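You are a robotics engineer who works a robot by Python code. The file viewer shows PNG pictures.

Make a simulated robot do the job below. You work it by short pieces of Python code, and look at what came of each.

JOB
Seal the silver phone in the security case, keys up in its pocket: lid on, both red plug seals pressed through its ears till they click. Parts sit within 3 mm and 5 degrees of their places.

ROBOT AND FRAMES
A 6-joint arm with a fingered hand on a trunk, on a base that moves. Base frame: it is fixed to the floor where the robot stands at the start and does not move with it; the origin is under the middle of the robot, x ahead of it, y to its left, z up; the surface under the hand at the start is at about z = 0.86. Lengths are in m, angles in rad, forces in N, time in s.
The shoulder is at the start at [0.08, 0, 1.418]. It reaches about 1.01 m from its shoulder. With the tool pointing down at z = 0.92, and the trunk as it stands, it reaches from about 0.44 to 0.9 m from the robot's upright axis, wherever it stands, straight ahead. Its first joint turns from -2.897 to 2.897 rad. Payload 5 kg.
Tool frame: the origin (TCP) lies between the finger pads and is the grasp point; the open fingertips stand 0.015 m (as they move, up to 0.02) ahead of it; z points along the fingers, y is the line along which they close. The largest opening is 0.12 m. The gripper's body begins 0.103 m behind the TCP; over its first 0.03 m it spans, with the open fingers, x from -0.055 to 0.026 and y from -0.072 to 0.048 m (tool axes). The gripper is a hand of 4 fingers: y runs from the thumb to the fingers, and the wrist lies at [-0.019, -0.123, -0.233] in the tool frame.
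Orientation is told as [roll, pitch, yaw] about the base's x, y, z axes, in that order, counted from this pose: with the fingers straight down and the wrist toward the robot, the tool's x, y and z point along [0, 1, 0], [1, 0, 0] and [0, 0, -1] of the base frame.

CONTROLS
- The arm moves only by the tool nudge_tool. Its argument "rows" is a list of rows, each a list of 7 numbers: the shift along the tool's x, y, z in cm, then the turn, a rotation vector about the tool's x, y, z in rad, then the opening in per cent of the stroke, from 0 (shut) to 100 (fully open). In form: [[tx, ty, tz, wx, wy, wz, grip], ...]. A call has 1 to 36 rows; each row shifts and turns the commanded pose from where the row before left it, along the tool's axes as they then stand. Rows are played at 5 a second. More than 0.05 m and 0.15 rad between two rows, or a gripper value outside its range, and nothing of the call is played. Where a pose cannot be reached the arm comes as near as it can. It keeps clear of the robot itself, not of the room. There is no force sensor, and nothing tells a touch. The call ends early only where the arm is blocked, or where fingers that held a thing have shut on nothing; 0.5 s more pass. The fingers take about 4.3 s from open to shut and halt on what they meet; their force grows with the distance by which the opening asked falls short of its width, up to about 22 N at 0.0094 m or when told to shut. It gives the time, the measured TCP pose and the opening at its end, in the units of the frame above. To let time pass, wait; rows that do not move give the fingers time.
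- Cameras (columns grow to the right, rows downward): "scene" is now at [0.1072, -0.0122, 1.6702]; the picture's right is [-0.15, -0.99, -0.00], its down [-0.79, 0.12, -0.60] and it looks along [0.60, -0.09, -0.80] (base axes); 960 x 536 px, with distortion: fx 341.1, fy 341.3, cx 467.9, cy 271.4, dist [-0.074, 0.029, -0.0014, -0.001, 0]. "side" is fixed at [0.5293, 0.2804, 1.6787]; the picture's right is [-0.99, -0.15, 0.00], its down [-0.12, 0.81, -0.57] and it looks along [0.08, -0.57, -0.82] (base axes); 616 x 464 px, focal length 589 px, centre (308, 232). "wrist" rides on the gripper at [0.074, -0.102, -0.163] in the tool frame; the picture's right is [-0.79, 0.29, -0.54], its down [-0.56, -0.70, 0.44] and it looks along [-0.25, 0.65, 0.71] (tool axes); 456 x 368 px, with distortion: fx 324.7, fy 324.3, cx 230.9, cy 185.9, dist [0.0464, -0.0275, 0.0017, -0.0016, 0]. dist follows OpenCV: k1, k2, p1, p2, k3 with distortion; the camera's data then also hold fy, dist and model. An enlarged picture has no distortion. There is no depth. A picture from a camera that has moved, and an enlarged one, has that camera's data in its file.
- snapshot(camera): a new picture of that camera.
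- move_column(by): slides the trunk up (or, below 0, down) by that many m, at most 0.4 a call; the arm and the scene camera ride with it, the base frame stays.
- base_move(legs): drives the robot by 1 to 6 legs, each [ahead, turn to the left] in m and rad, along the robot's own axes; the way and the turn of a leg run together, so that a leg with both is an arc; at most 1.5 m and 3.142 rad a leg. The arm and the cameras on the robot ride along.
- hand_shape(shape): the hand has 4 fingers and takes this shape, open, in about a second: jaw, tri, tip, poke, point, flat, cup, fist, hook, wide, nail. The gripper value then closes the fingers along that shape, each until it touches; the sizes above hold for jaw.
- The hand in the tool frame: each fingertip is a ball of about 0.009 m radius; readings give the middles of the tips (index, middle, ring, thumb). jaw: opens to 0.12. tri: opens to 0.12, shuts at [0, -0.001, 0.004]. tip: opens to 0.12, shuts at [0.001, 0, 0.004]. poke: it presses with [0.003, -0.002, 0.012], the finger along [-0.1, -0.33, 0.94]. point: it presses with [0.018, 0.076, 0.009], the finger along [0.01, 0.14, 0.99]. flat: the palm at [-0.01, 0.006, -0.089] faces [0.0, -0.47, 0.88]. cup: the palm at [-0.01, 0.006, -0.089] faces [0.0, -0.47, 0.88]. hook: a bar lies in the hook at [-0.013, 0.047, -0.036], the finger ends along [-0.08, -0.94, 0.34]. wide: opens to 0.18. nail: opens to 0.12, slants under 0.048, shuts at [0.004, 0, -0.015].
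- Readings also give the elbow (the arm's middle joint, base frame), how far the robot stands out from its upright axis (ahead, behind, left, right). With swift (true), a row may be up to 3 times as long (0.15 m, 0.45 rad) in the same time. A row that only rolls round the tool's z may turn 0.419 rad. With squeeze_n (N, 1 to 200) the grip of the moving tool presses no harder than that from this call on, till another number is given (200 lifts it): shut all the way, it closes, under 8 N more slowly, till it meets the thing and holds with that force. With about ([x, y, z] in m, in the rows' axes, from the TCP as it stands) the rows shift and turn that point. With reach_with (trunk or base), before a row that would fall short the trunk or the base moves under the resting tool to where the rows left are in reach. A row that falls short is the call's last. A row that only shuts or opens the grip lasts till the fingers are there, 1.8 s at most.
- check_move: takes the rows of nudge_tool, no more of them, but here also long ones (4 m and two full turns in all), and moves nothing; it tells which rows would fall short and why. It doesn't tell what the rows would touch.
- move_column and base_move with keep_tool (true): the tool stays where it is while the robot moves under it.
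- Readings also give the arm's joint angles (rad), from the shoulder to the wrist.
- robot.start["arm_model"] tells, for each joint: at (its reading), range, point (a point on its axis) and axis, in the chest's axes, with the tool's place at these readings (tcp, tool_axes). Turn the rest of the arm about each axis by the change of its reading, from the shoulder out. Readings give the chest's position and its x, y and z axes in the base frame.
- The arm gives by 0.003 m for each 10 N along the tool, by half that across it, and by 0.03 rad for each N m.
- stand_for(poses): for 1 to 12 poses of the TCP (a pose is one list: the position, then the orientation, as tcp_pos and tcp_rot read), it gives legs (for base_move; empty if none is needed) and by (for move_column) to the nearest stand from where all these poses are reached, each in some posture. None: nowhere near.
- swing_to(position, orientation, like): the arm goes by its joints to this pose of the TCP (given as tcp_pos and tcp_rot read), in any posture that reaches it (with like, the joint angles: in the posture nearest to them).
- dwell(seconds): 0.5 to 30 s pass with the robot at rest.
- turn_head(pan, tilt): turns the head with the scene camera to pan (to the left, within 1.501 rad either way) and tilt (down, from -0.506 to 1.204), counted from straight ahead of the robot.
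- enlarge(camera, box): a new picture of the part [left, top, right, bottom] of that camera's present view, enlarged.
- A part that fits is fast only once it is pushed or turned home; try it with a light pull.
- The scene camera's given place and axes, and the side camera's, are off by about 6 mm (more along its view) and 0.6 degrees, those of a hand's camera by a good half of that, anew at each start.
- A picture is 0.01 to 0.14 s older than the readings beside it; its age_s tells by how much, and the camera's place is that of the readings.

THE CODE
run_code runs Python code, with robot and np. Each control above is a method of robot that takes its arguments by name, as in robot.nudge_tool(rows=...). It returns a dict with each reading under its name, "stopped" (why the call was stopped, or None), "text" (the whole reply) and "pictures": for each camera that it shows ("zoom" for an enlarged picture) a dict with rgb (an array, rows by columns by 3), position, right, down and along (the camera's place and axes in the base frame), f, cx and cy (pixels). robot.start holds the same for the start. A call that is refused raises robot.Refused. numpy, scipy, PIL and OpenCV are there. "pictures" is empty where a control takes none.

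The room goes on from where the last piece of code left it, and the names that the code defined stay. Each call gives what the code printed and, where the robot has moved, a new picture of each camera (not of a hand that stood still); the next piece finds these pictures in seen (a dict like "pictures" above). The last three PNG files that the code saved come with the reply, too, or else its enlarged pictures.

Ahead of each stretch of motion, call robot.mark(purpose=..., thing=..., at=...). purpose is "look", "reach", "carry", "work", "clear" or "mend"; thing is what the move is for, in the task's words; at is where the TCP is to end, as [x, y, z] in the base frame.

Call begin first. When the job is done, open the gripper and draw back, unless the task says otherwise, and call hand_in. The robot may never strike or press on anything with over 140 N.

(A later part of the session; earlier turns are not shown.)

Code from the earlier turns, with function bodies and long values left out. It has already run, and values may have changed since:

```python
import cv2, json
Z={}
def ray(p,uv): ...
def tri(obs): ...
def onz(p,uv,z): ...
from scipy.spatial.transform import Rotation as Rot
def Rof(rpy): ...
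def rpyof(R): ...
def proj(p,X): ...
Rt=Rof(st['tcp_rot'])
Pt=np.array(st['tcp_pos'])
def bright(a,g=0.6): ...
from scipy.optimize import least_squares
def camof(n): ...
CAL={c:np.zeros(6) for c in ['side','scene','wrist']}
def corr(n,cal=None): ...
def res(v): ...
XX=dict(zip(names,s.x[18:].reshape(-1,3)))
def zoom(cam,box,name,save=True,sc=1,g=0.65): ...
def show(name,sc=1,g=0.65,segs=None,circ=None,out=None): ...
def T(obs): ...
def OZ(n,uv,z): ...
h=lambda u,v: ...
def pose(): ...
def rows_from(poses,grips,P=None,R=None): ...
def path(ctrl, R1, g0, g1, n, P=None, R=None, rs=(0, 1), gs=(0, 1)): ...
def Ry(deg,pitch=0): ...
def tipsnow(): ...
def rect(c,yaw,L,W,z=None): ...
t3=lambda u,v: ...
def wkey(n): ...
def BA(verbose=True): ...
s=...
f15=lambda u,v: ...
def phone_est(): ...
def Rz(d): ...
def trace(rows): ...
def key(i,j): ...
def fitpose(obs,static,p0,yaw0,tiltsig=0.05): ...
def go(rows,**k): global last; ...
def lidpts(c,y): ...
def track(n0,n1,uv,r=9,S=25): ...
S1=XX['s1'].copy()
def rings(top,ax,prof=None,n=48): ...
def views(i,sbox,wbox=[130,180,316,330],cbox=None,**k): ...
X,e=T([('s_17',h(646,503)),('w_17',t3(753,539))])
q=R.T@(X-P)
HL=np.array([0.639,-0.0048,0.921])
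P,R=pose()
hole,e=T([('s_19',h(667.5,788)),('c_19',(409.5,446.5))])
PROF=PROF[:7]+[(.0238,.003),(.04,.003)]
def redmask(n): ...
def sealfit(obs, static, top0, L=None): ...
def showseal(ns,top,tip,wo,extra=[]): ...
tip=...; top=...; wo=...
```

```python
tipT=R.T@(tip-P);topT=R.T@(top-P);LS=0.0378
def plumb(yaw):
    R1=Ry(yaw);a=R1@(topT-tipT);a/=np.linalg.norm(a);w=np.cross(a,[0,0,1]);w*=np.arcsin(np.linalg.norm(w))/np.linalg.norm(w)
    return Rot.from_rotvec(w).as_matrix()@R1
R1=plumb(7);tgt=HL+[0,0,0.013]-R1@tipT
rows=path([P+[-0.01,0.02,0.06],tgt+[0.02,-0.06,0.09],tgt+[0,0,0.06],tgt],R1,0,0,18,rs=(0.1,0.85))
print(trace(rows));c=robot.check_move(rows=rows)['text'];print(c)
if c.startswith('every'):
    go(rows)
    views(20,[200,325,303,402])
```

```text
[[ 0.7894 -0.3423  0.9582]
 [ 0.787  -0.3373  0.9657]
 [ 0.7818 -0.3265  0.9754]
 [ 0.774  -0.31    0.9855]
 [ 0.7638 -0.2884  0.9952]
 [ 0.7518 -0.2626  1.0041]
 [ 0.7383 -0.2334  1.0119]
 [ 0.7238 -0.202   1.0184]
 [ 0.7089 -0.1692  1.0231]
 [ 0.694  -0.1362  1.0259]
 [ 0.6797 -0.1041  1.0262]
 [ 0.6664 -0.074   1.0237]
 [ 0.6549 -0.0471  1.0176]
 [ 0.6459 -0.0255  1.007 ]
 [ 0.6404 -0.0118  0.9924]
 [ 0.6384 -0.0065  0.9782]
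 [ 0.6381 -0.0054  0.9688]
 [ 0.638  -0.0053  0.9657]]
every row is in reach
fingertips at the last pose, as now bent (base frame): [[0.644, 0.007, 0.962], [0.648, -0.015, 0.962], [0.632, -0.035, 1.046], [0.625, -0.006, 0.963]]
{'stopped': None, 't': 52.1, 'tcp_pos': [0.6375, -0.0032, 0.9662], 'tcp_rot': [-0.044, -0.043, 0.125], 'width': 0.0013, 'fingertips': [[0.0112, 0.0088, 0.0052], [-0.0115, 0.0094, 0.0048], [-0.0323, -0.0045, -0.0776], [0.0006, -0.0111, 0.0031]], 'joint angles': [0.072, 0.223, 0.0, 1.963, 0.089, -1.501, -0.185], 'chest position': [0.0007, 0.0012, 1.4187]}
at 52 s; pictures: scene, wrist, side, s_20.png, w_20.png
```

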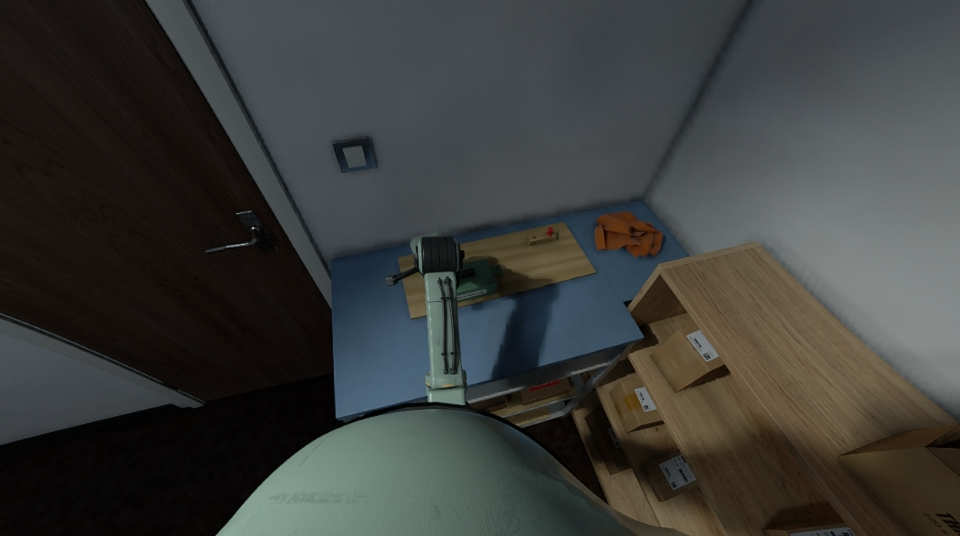

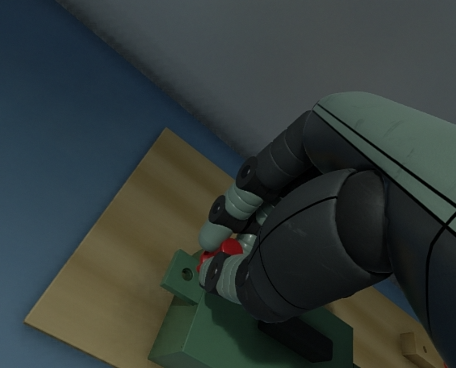

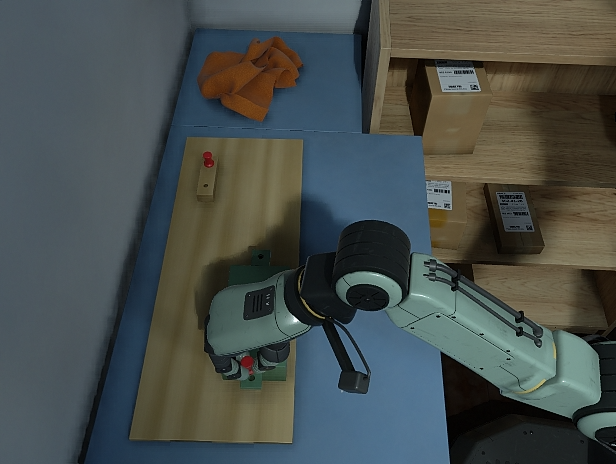

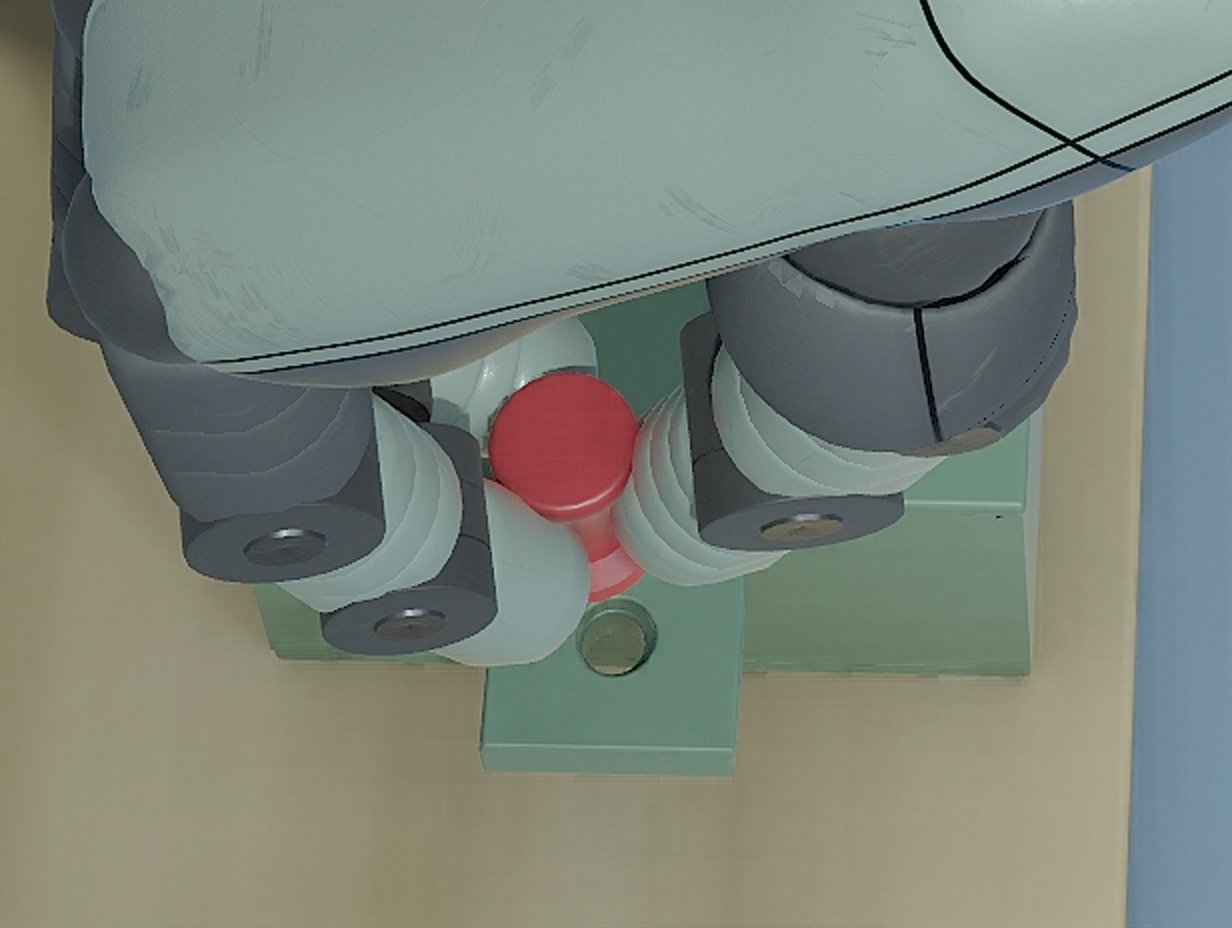

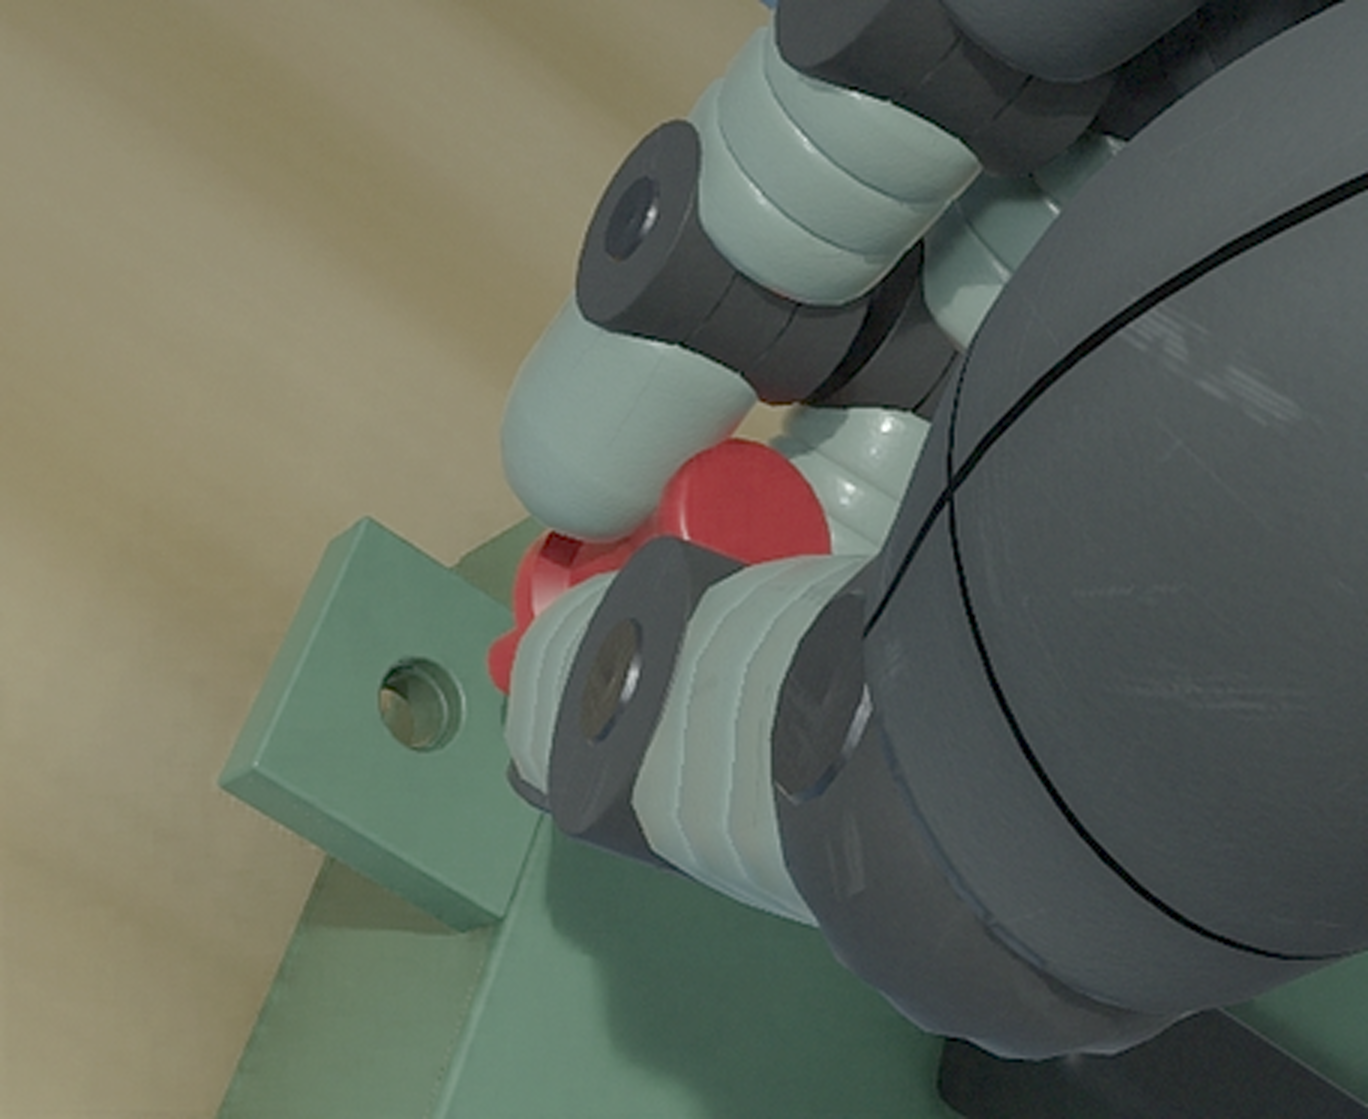

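```python
def edgepts(n,center,rad=0.03,step=3):
    m=cv2.resize(redmask(n),None,fx=3,fy=3,interpolation=cv2.INTER_CUBIC)
    cs,_=cv2.findContours((m>0.27).astype(np.uint8),cv2.RETR_EXTERNAL,cv2.CHAIN_APPROX_NONE)
    uv0,z=proj(corr(n),center);out=[]
    for c in cs:
        if len(c)<60:continue
        c=(c[::step*2,0,:]+0.5)/3
        out.append(c[np.linalg.norm(c-uv0[0],axis=1)<rad*Z[n]['f']/z[0]])
    return np.concatenate(out)
def mkprof(rc=.0078,rs=.0065,rf=.0089,H=.0238,L=.0378,fl=.0025,rp=.003):
    return np.array([(0,-.01),(0,rc-.001),(.0008,rc-.0001),(.002,rc),(.004,rs),(H-fl-.0023,rs),(H-fl,rf),(H,rf),(H,rp),(L,rp),(L,-.01)])
from matplotlib.path import Path as MP
from scipy.ndimage import map_coordinates
def sdfgrid(pr):
    a=np.arange(-0.01,0.05,0.0001);r=np.arange(0,0.025,0.0001);G=np.stack(np.meshgrid(a,r,indexing='ij'),-1).reshape(-1,2)
    D=np.full(len(G),1.)
    for p,q in zip(pr[:-1],pr[1:]):
        t=np.clip((G-p)@(q-p)/((q-p)@(q-p)),0,1);D=np.minimum(D,np.linalg.norm(G-p-t[:,None]*(q-p),axis=1))
    D[MP(pr).contains_points(G)]*=-1
    return D.reshape(len(a),len(r))
def raydist(q,uv,top,ax,G):
    d=np.outer((uv[:,0]-q['cx'])/q['f'],q['right'])+np.outer((uv[:,1]-q['cy'])/q['f'],q['down'])+q['along'];d/=np.linalg.norm(d,axis=1)[:,None]
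    o=q['position']-top;t0=-(o+ax*0.019)@d.T
    X=o+(t0[:,None]+np.arange(-0.025,0.025,0.0002))[...,None]*d[:,None,:]
    a=-X@ax;r=np.sqrt(np.maximum((X*X).sum(-1)-a*a,0))
    return map_coordinates(G,[(a+0.01)/0.0001,r/0.0001],order=1,mode='nearest').min(1)
def axis(v): a=np.r_[v,1.];return a/np.linalg.norm(a)
# calibrate the head's profile on the free-standing seal
E={n:edgepts(n,S1-[0,0,.012],0.02) for n in ['s_17','w_17','c_seal']}
def res(v):
    G=sdfgrid(mkprof(*v[8:12],L=v[11]+.0005));cal=dict(CAL);cal['wrist']=CAL['wrist']+np.r_[v[5:8],0,0,0]
    return np.concatenate([v[5:8]/.0007]+[raydist(corr(n,cal),E[n],v[:3],axis(v[3:5]),G)/.00015 for n in E])
def lsq(res,x0,st,**k):
    x0=np.array(x0,float);st=np.array(st,float)
    def jac(x): return np.array([(res(x+np.eye(len(x))[i]*st[i])-res(x-np.eye(len(x))[i]*st[i]))/(2*st[i]) for i in range(len(x))]).T
    return least_squares(res,x0,jac=jac,x_scale=st,max_nfev=15,**k)
s=lsq(res,np.r_[S1,0,0,0,0,0,.0078,.0065,.0089,.0238],[1e-4]*3+[3e-3]*2+[1e-4]*7,loss='cauchy')
print(s.x*1000,np.median(abs(s.fun)))
HEAD=s.x[8:12]
```

```text
Traceback (most recent call last):
  File "code41", line 13, in <module>
    from matplotlib.path import Path as MP
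ModuleNotFoundError: No module named 'matplotlib'
at 52 s; pictures: none, as the robot has not moved
```

```python
from scipy.ndimage import map_coordinates
def sdfgrid(pr):
    a=np.arange(-0.01,0.05,0.0001);r=np.arange(0,0.025,0.0001);G=np.stack(np.meshgrid(a,r,indexing='ij'),-1).reshape(-1,2)
    D=np.full(len(G),1.)
    for p,q in zip(pr[:-1],pr[1:]):
        t=np.clip((G-p)@(q-p)/((q-p)@(q-p)),0,1);D=np.minimum(D,np.linalg.norm(G-p-t[:,None]*(q-p),axis=1))
    D[G[:,1]<np.interp(G[:,0],pr[:,0]+np.arange(len(pr))*1e-9,pr[:,1])]*=-1
    return D.reshape(len(a),len(r))
def raydist(q,uv,top,ax,G):
    d=np.outer((uv[:,0]-q['cx'])/q['f'],q['right'])+np.outer((uv[:,1]-q['cy'])/q['f'],q['down'])+q['along'];d/=np.linalg.norm(d,axis=1)[:,None]
    o=q['position']-top;t0=-(o+ax*0.019)@d.T
    X=o+(t0[:,None]+np.arange(-0.025,0.025,0.0002))[...,None]*d[:,None,:]
    a=-X@ax;r=np.sqrt(np.maximum((X*X).sum(-1)-a*a,0))
    return map_coordinates(G,[(a+0.01)/0.0001,r/0.0001],order=1,mode='nearest').min(1)
def axis(v): a=np.r_[v,1.];return a/np.linalg.norm(a)
E={n:edgepts(n,S1-[0,0,.012],0.02) for n in ['s_17','w_17','c_seal']}
def res(v):
    G=sdfgrid(mkprof(*v[8:12],L=v[11]+.0005));cal=dict(CAL);cal['wrist']=CAL['wrist']+np.r_[v[5:8],0,0,0]
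    return np.concatenate([v[5:8]/.0007]+[raydist(corr(n,cal),E[n],v[:3],axis(v[3:5]),G)/.00015 for n in E])
def lsq(res,x0,st,**k):
    x0=np.array(x0,float);st=np.array(st,float)
    def jac(x): return np.array([(res(x+np.eye(len(x))[i]*st[i])-res(x-np.eye(len(x))[i]*st[i]))/(2*st[i]) for i in range(len(x))]).T
    return least_squares(res,x0,jac=jac,x_scale=st,max_nfev=15,**k)
s=lsq(res,np.r_[S1,0,0,0,0,0,.0078,.0065,.0089,.0238],[1e-4]*3+[3e-3]*2+[1e-4]*7,loss='soft_l1')
print(s.x*1000,np.median(abs(s.fun)))
HEAD=s.x[8:12]
def silfit(ns,top0,tip0,static=[],L=None,fitL=False):
    L=L or LS;E={n:edgepts(n,(top0+tip0)/2,0.024) for n in ns};a0=top0-tip0
    G0=sdfgrid(mkprof(*HEAD,L=L))
    def parts(v):
        G=sdfgrid(mkprof(*HEAD,L=v[8])) if fitL else G0
        cal=dict(CAL);cal['wrist']=CAL['wrist']+np.r_[v[5:8],0,0,0]
        return cal,{n:raydist(corr(n,cal),E[n],v[:3],axis(v[3:5]),G) for n in E}
    def res(v):
        cal,D=parts(v)
        return np.concatenate([v[5:8]/.0007]+[(proj(corr(n,cal),Y)[0][0]-uv)/0.3 for n,uv,Y in static]+[D[n][K[n]]/.0003 for n in E])
    v=np.r_[top0,a0[:2]/a0[2],0,0,0];st=[1e-4]*3+[3e-3]*2+[1e-4]*3
    if static:
        def r0(w):
            cal=dict(CAL);cal['wrist']=CAL['wrist']+np.r_[w,0,0,0]
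            return np.concatenate([w/.0007]+[(proj(corr(n,cal),Y)[0][0]-uv)/0.3 for n,uv,Y in static])
        v[5:8]=least_squares(r0,np.zeros(3),x_scale=.001).x
    if fitL:v=np.r_[v,L];st=st+[1e-4]
    for th in [.0008,.0005,.0003,.00022]:
        D=parts(v)[1];K={n:(D[n]>-th)&(D[n]<th*2) for n in E}
        s=lsq(res,v,st,loss='soft_l1');v=s.x
    top=v[:3];tip=top-axis(v[3:5])*(v[8] if fitL else L)
    print('top',top,'tip',tip,'lean',np.degrees(v[3:5]),'wo',v[5:]*1000,{n:(int(K[n].sum()),len(K[n])) for n in K})
    return top,tip,np.r_[v[5:8],0,0,0]
a,b,wo=silfit(['s_19','w_19','c_19'],top,tip,[('w_19',t3(364,739),hole)],fitL=True);LS=np.linalg.norm(a-b)
P,R=pose()
print('hole by side',OZ('s_20',h(617,637),0.9208))
HL=OZ('s_20',h(617,637),0.9208)
st20=[('w_20',t3(422,704),HL)]
top,tip,wo=sealfit([('s_20',h(563,442),'top'),('w_20',t3(753,533),'top'),('w_20',t3(514,663),'tip')],st20,P,L=LS)
top,tip,wo=silfit(['s_20','w_20'],top,top-[0,0,LS],st20)
print('tip-hole',tip-HL,R.T@(top-P),R.T@(tip-P))
showseal(['s_20','w_20'],top,tip,wo,[[HL,HL+[0,0,.052]]])
```

```text
[ 791.012  -342.7319  912.8029   -4.6111    6.0623   -0.3018    0.7834   -0.2388    8.1312    5.959     9.0947   23.9851] 0.5442883408176669
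top [ 0.7912 -0.3434  0.9618] tip [ 0.7899 -0.3419  0.9228] lean [ 1.8525 -2.22  ] wo [-0.9114  0.0416 -1.5793 39.0118] {'s_19': (82, 174), 'w_19': (71, 153), 'c_19': (72, 137)}
hole by side [ 0.6386 -0.0046  0.9208]
top [ 0.6414 -0.0065  0.9701] tip [ 0.642  -0.0072  0.9311] len 0.03901181241264185 lean deg [-0.9199  1.0702] res [-1.3 -0.7 -0.   0.2 -0.4  0.2 -0.   0.   0.   0.  -0.   0.  -0.3 -0.2 -0. ]
top [ 0.6411 -0.006   0.9714] tip [ 0.6412 -0.0072  0.9324] lean [-0.063  1.786] wo [-1.0747 -0.5085  0.2222] {'s_20': (79, 149), 'w_20': (61, 154)}
tip-hole [ 0.0025 -0.0026  0.0116] [-0.0034  0.0035 -0.0049] [-0.0029  0.0017  0.034 ]
at 52 s; pictures: s_20.png, w_20.png
```

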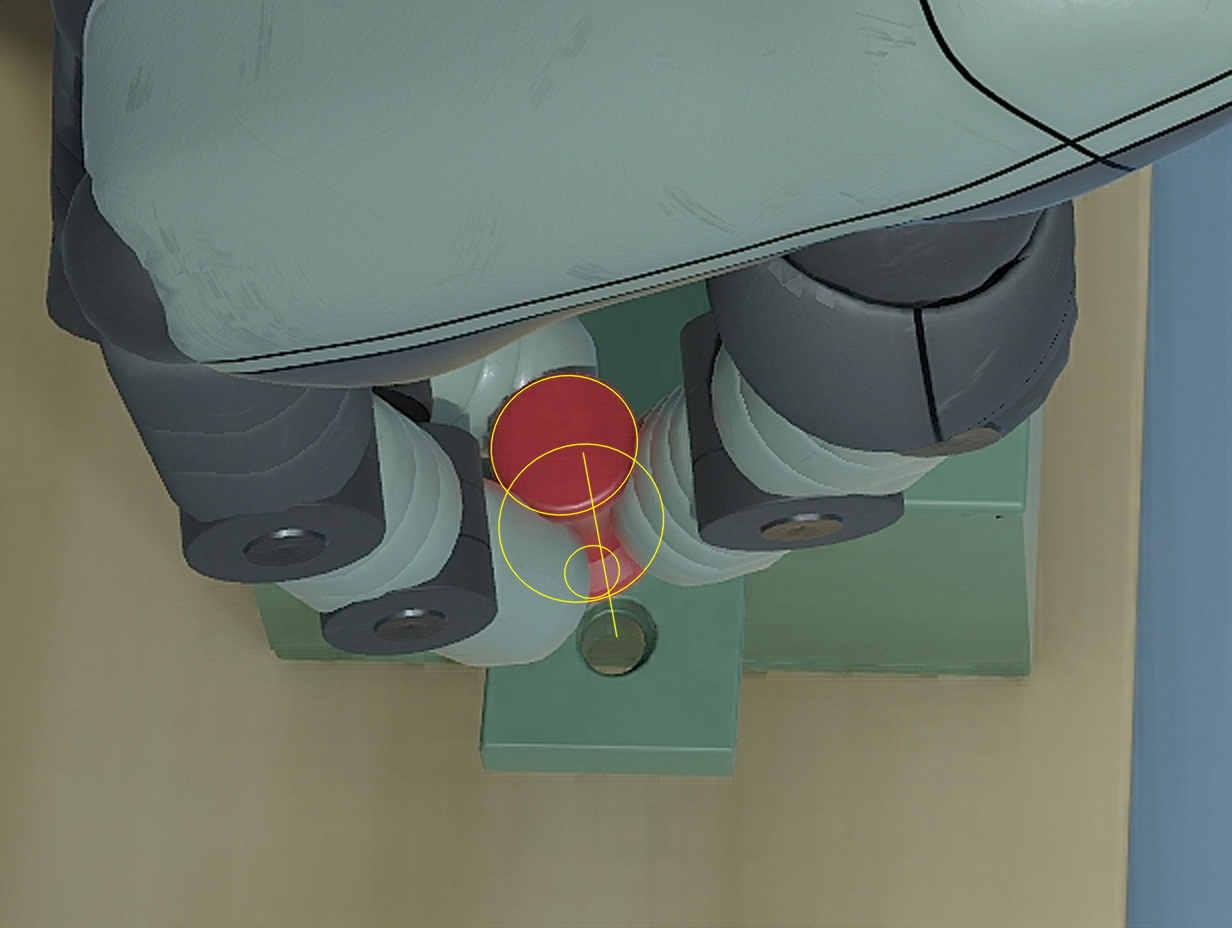

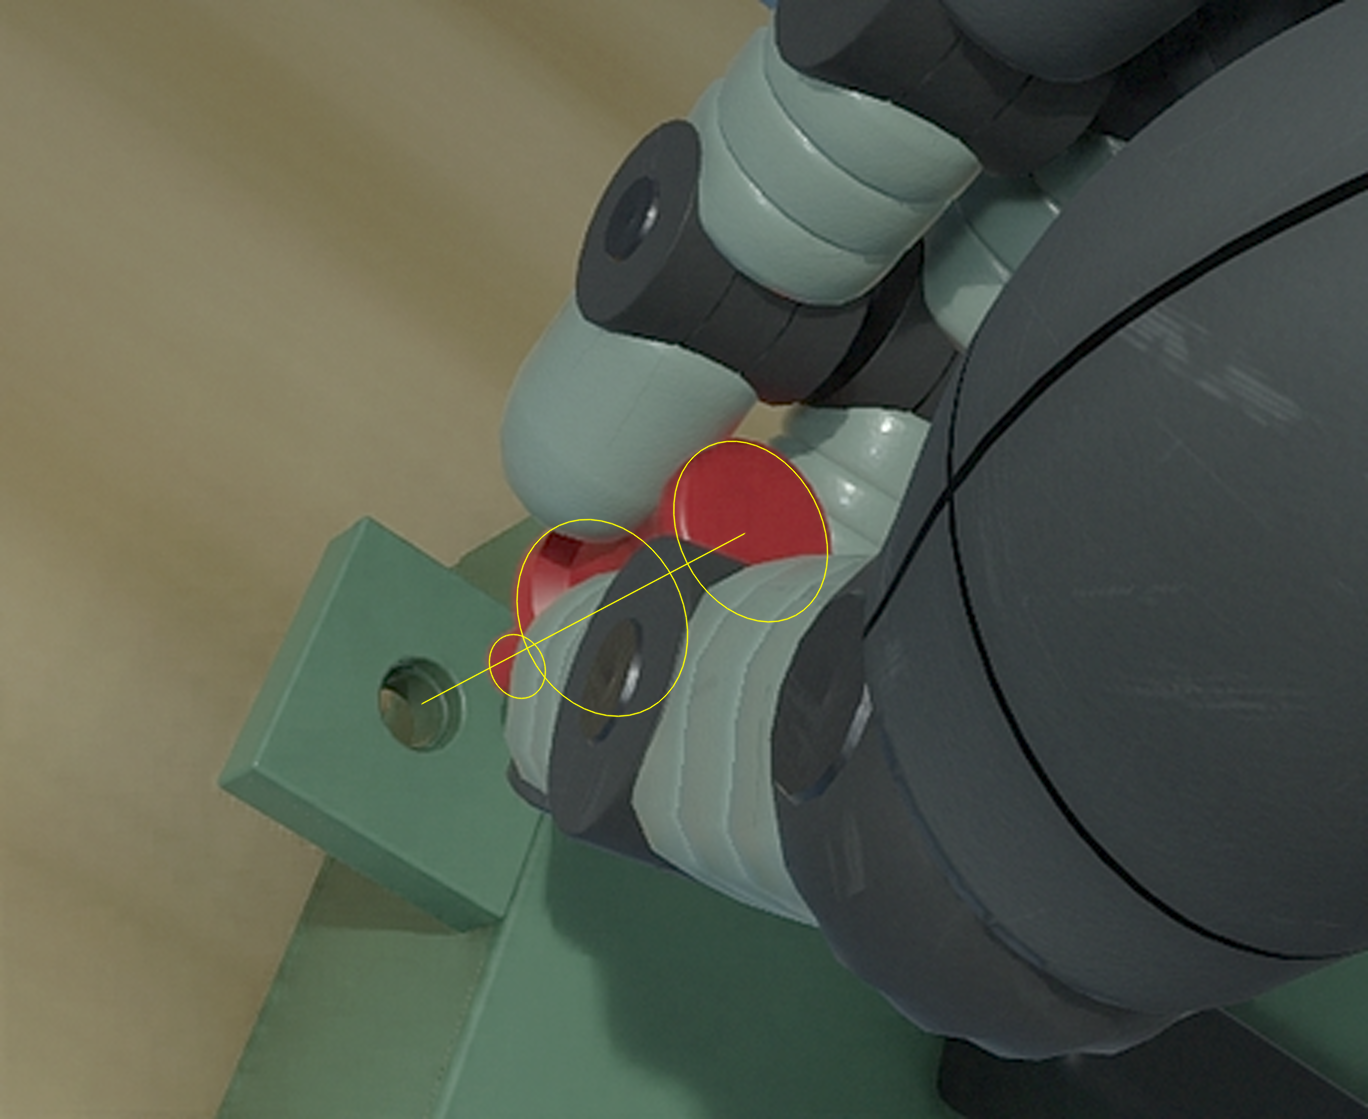

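```python
r=robot.snapshot(camera='wrist');print(r['text'])
camT=Rt.T@(robot.start['pictures']['wrist']['position']-Pt)
print('from w_20',Z['w_20']['position']-R@camT,'from seen',seen['wrist']['position']-R@camT,'now',r['pictures']['wrist']['position']-R@camT,'last',P)
views(21,[200,325,303,402])
zoom('wrist',[10,110,330,368],'w_21b',save=False);show('w_21b',3,circ=[(XX['bFL'],.002),(HL,.002)])
```

```text
taken
from w_20 [ 0.6377 -0.0062  0.9661] from seen [ 0.6377 -0.0062  0.9661] now [ 0.6377 -0.0062  0.9661] last [ 0.6375 -0.0032  0.9662]
at 52 s; pictures: s_21.png, w_21.png, w_21b.png
```

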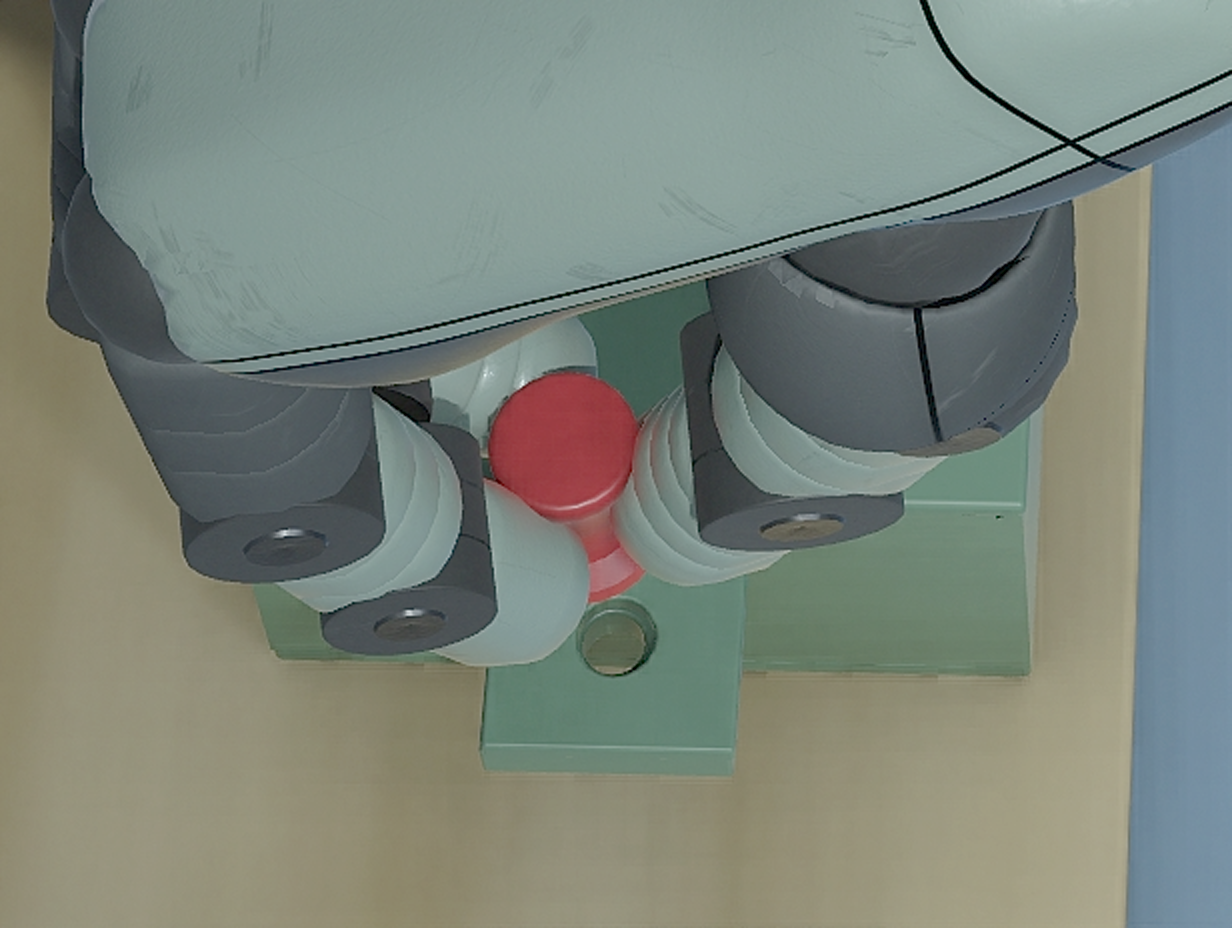

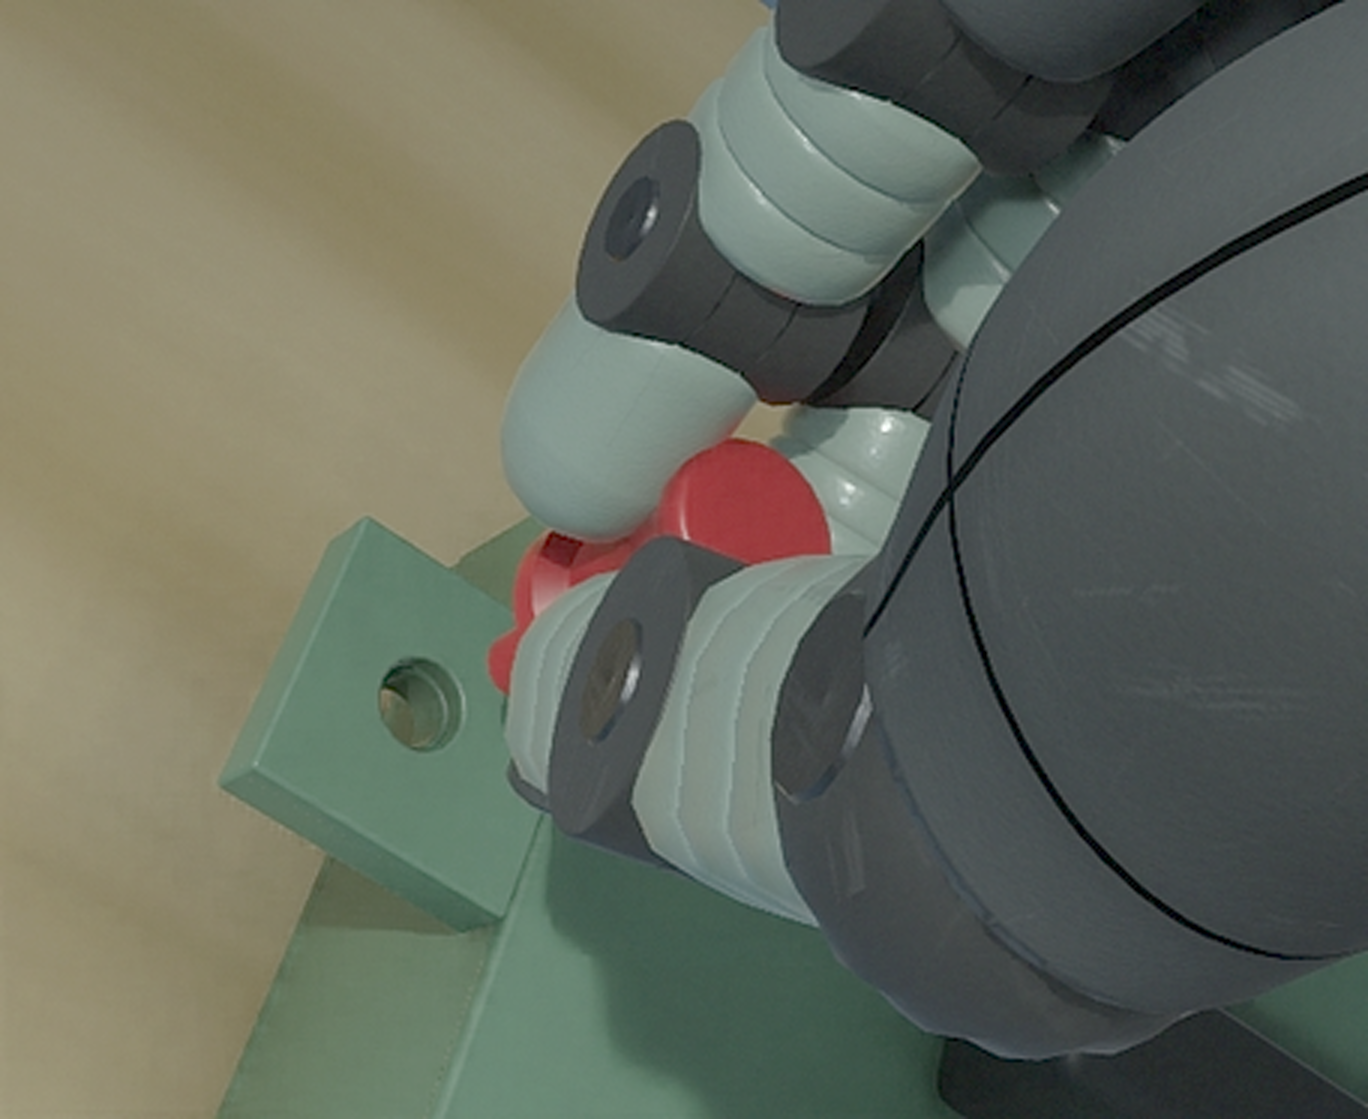

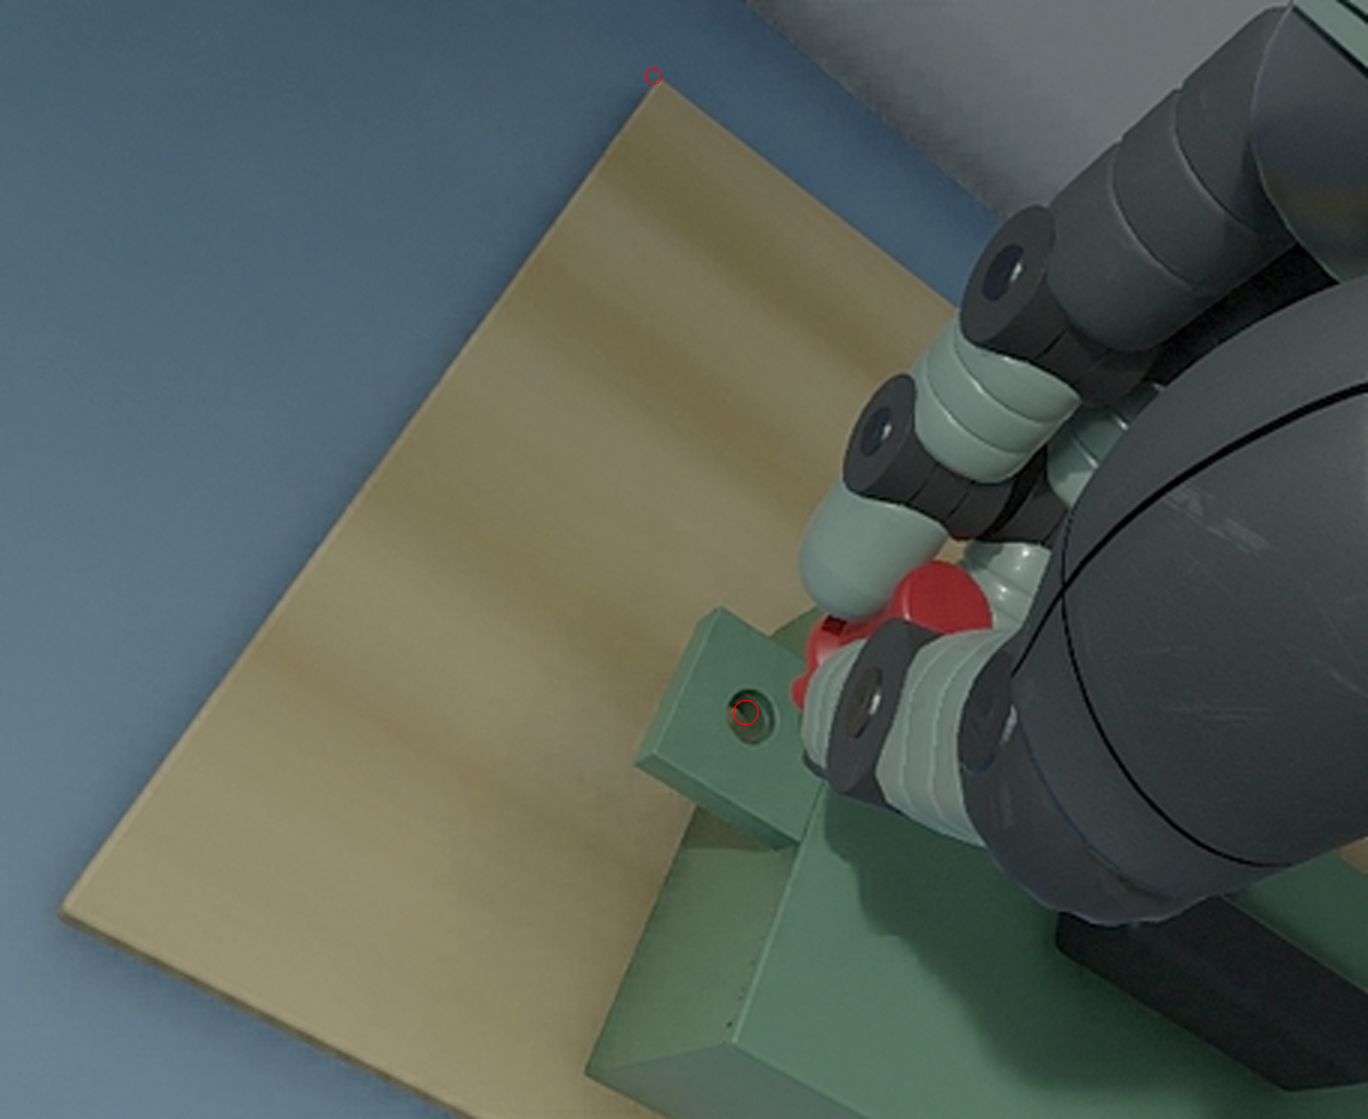

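```python
def movetip(tip,delta,lean=(0,0),n=4,g=0,first=0.3):
    P,R=pose();Q=Rot.from_rotvec(np.radians([lean[1],-lean[0],0])).as_matrix()
    arm=R@np.array([0,0.001,0.033]);tgt=P+arm+delta-Q@arm
    return go(path([np.r_[tgt[:2],P[2]+first*(tgt[2]-P[2])],tgt],Q@R,g,g,n))
movetip(tip,np.array([-0.0024,0.0025,-0.008]),lean=(0,1.3),n=5)
views(22,[200,325,303,402])
```

```text
{'stopped': None, 't': 53.5, 'tcp_pos': [0.6336, -0.0035, 0.9581], 'tcp_rot': [-0.027, -0.05, 0.123], 'width': 0.0013, 'fingertips': [[0.0112, 0.0088, 0.0052], [-0.0115, 0.0094, 0.0048], [-0.0323, -0.0045, -0.0776], [0.0006, -0.0111, 0.0031]], 'joint angles': [0.079, 0.204, 0.0, 1.958, 0.106, -1.477, -0.183], 'chest position': [0.0007, 0.0012, 1.4187]}
at 53 s; pictures: scene, wrist, side, s_22.png, w_22.png
```

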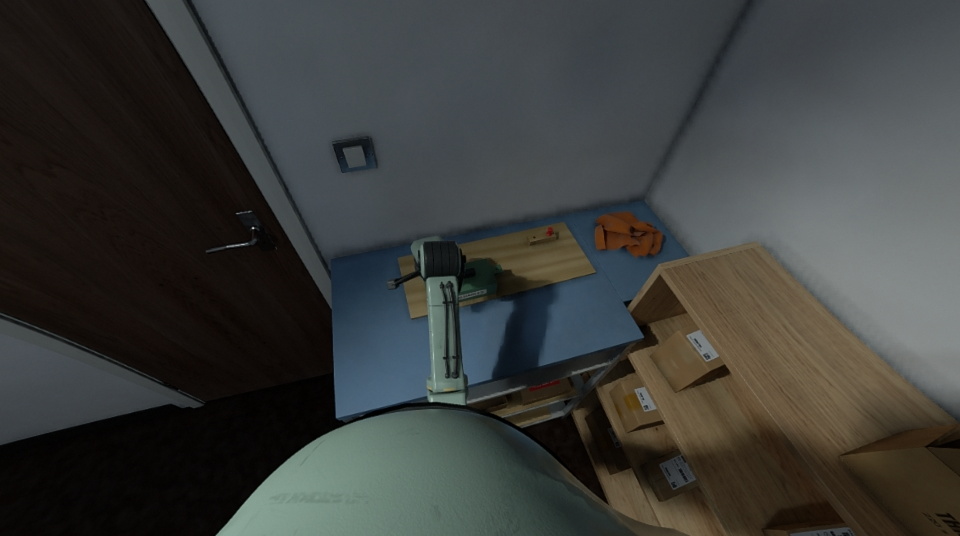

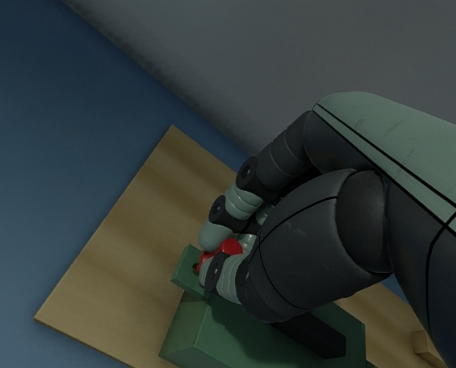

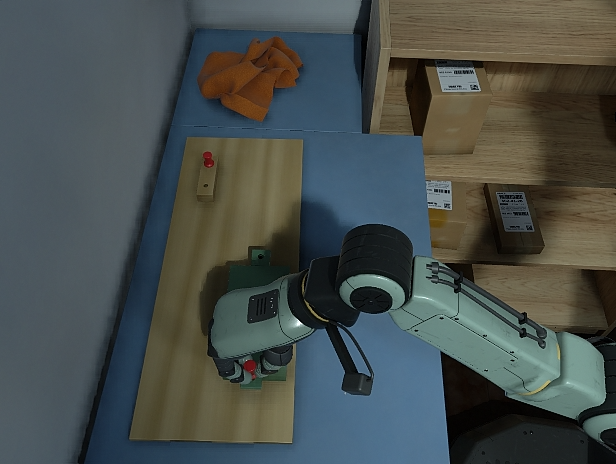

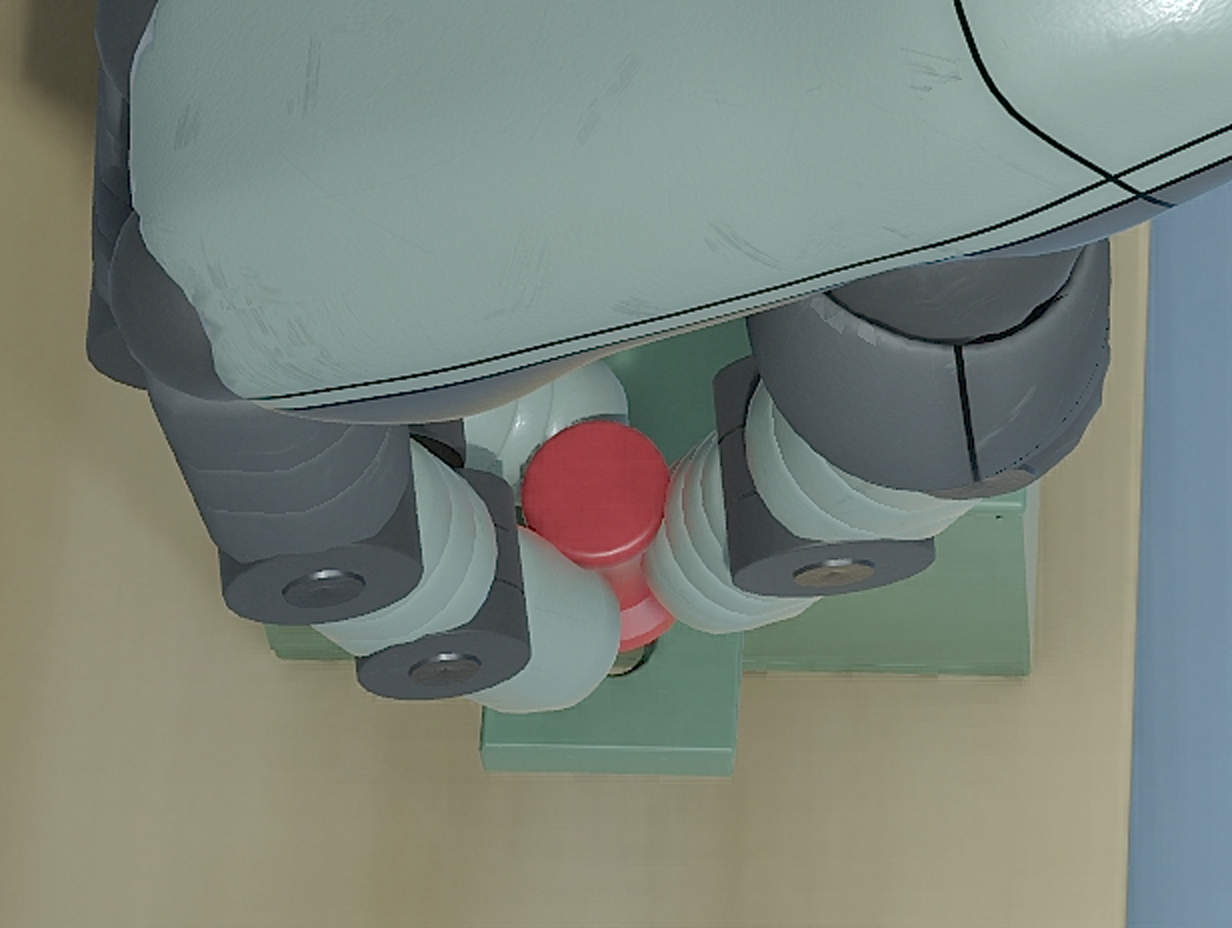

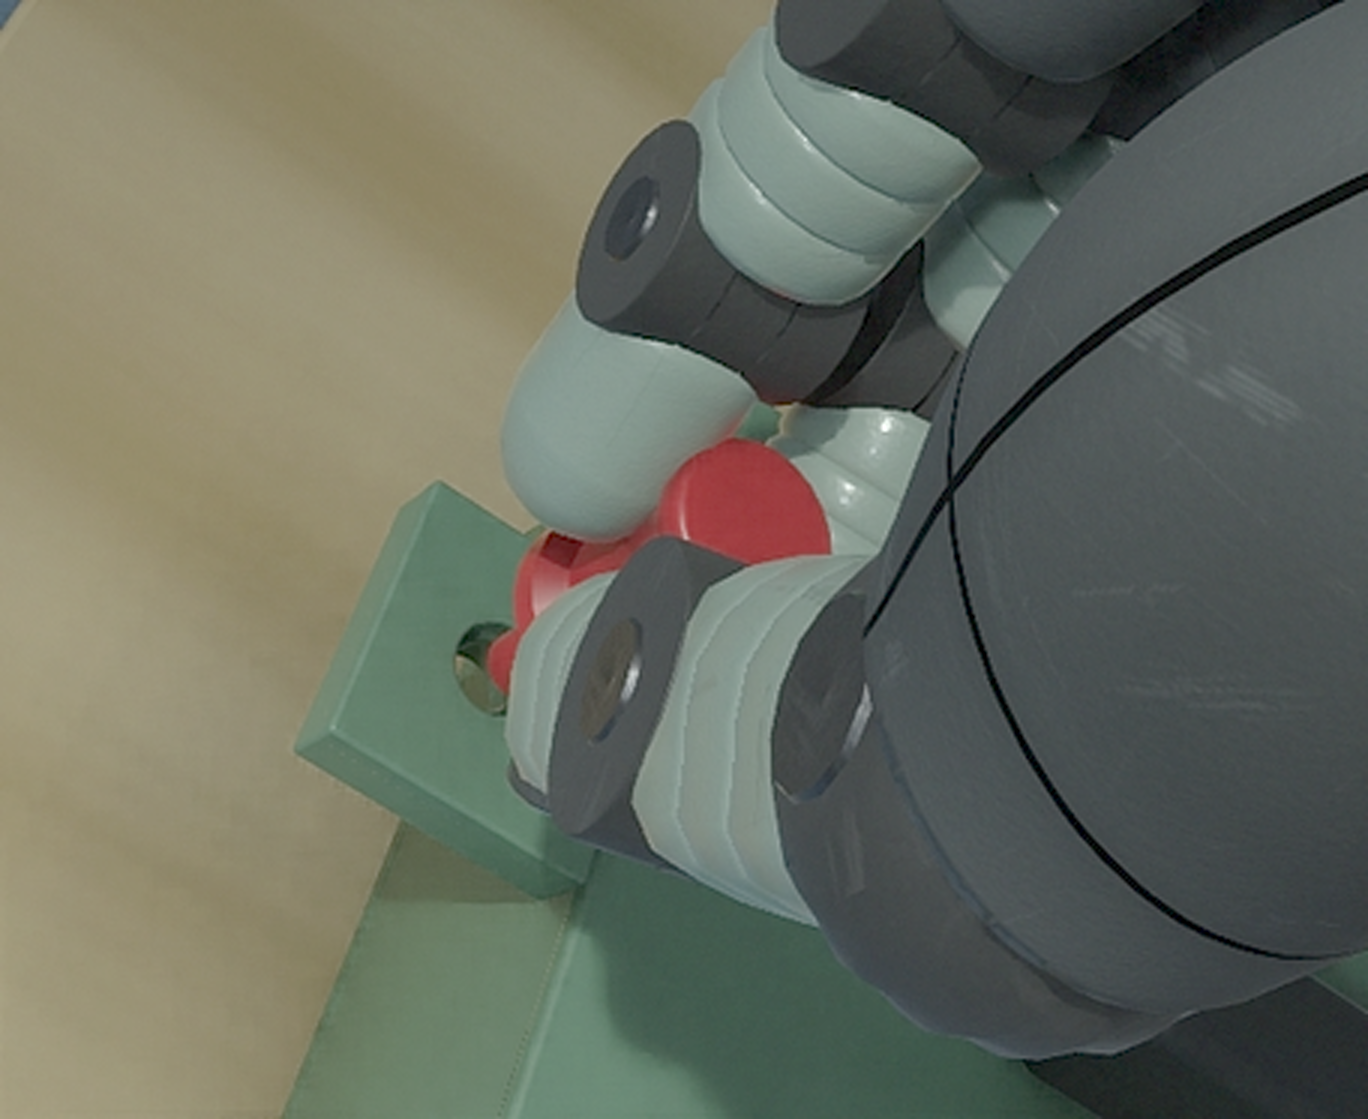

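```python
def OZw(n,uv,z,wo):
    cal=dict(CAL);cal['wrist']=CAL['wrist']+wo;return onz(corr(n,cal),uv,z)
ec=[t3(366,516),t3(254,765),t3(502,917)];EC=[OZw('w_20',u,0.9208,wo) for u in ec]
st=[]
for u,X,g in zip(ec,EC,[t3(441,481),t3(331,729),t3(583,882)]):
    u1,q=track('w_20','w_22',u,r=9,S=32);print(np.array(u1)*3,np.array(g)*3,q);st.append(('w_22',u1 if np.linalg.norm(np.array(u1)-g)<1.5 else g,X))
wo20=wo.copy()
t0=top+[-0.0035,0.002,-0.008]
top,tip,wo=sealfit([('s_22',h(596.5,487.5),'top'),('w_22',t3(756,531),'top'),('w_22',t3(516,666),'tip')],st,t0,L=LS)
top,tip,wo=silfit(['s_22','w_22'],top,top-[0,0,LS],st)
print('tip-hole',tip-HL,'tip-case hole',tip-XX['ceL'])
showseal(['s_22','w_22'],top,tip,wo,[[HL,HL+[0,0,.044]]])
```

```text
[438. 480.] [441. 481.] 0.9873395562171936
[330.5 729. ] [331. 729.] 0.9734111428260803
[586.75 884.75] [583. 882.] 0.5775378346443176
top [ 0.638  -0.005   0.9626] tip [ 0.6383 -0.0051  0.9236] len 0.039011812412644536 lean deg [-0.457   0.2586] res [ 0.6  0.7  0.1 -0.3  0.2  0.1 -0.   0.1  0.1  0.1  0.  -0.  -0.   0.3  0.5 -0.4 -0.5  0.3 -0. ]
top [ 0.6379 -0.0045  0.9633] tip [ 0.6379 -0.0049  0.9243] lean [-0.0368  0.4762] wo [0.4138 0.6375 0.3099] {'s_22': (78, 147), 'w_22': (57, 154)}
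tip-hole [-0.0007 -0.0003  0.0035] tip-case hole [-0.0011 -0.      0.006 ]
at 53 s; pictures: s_22.png, w_22.png
```

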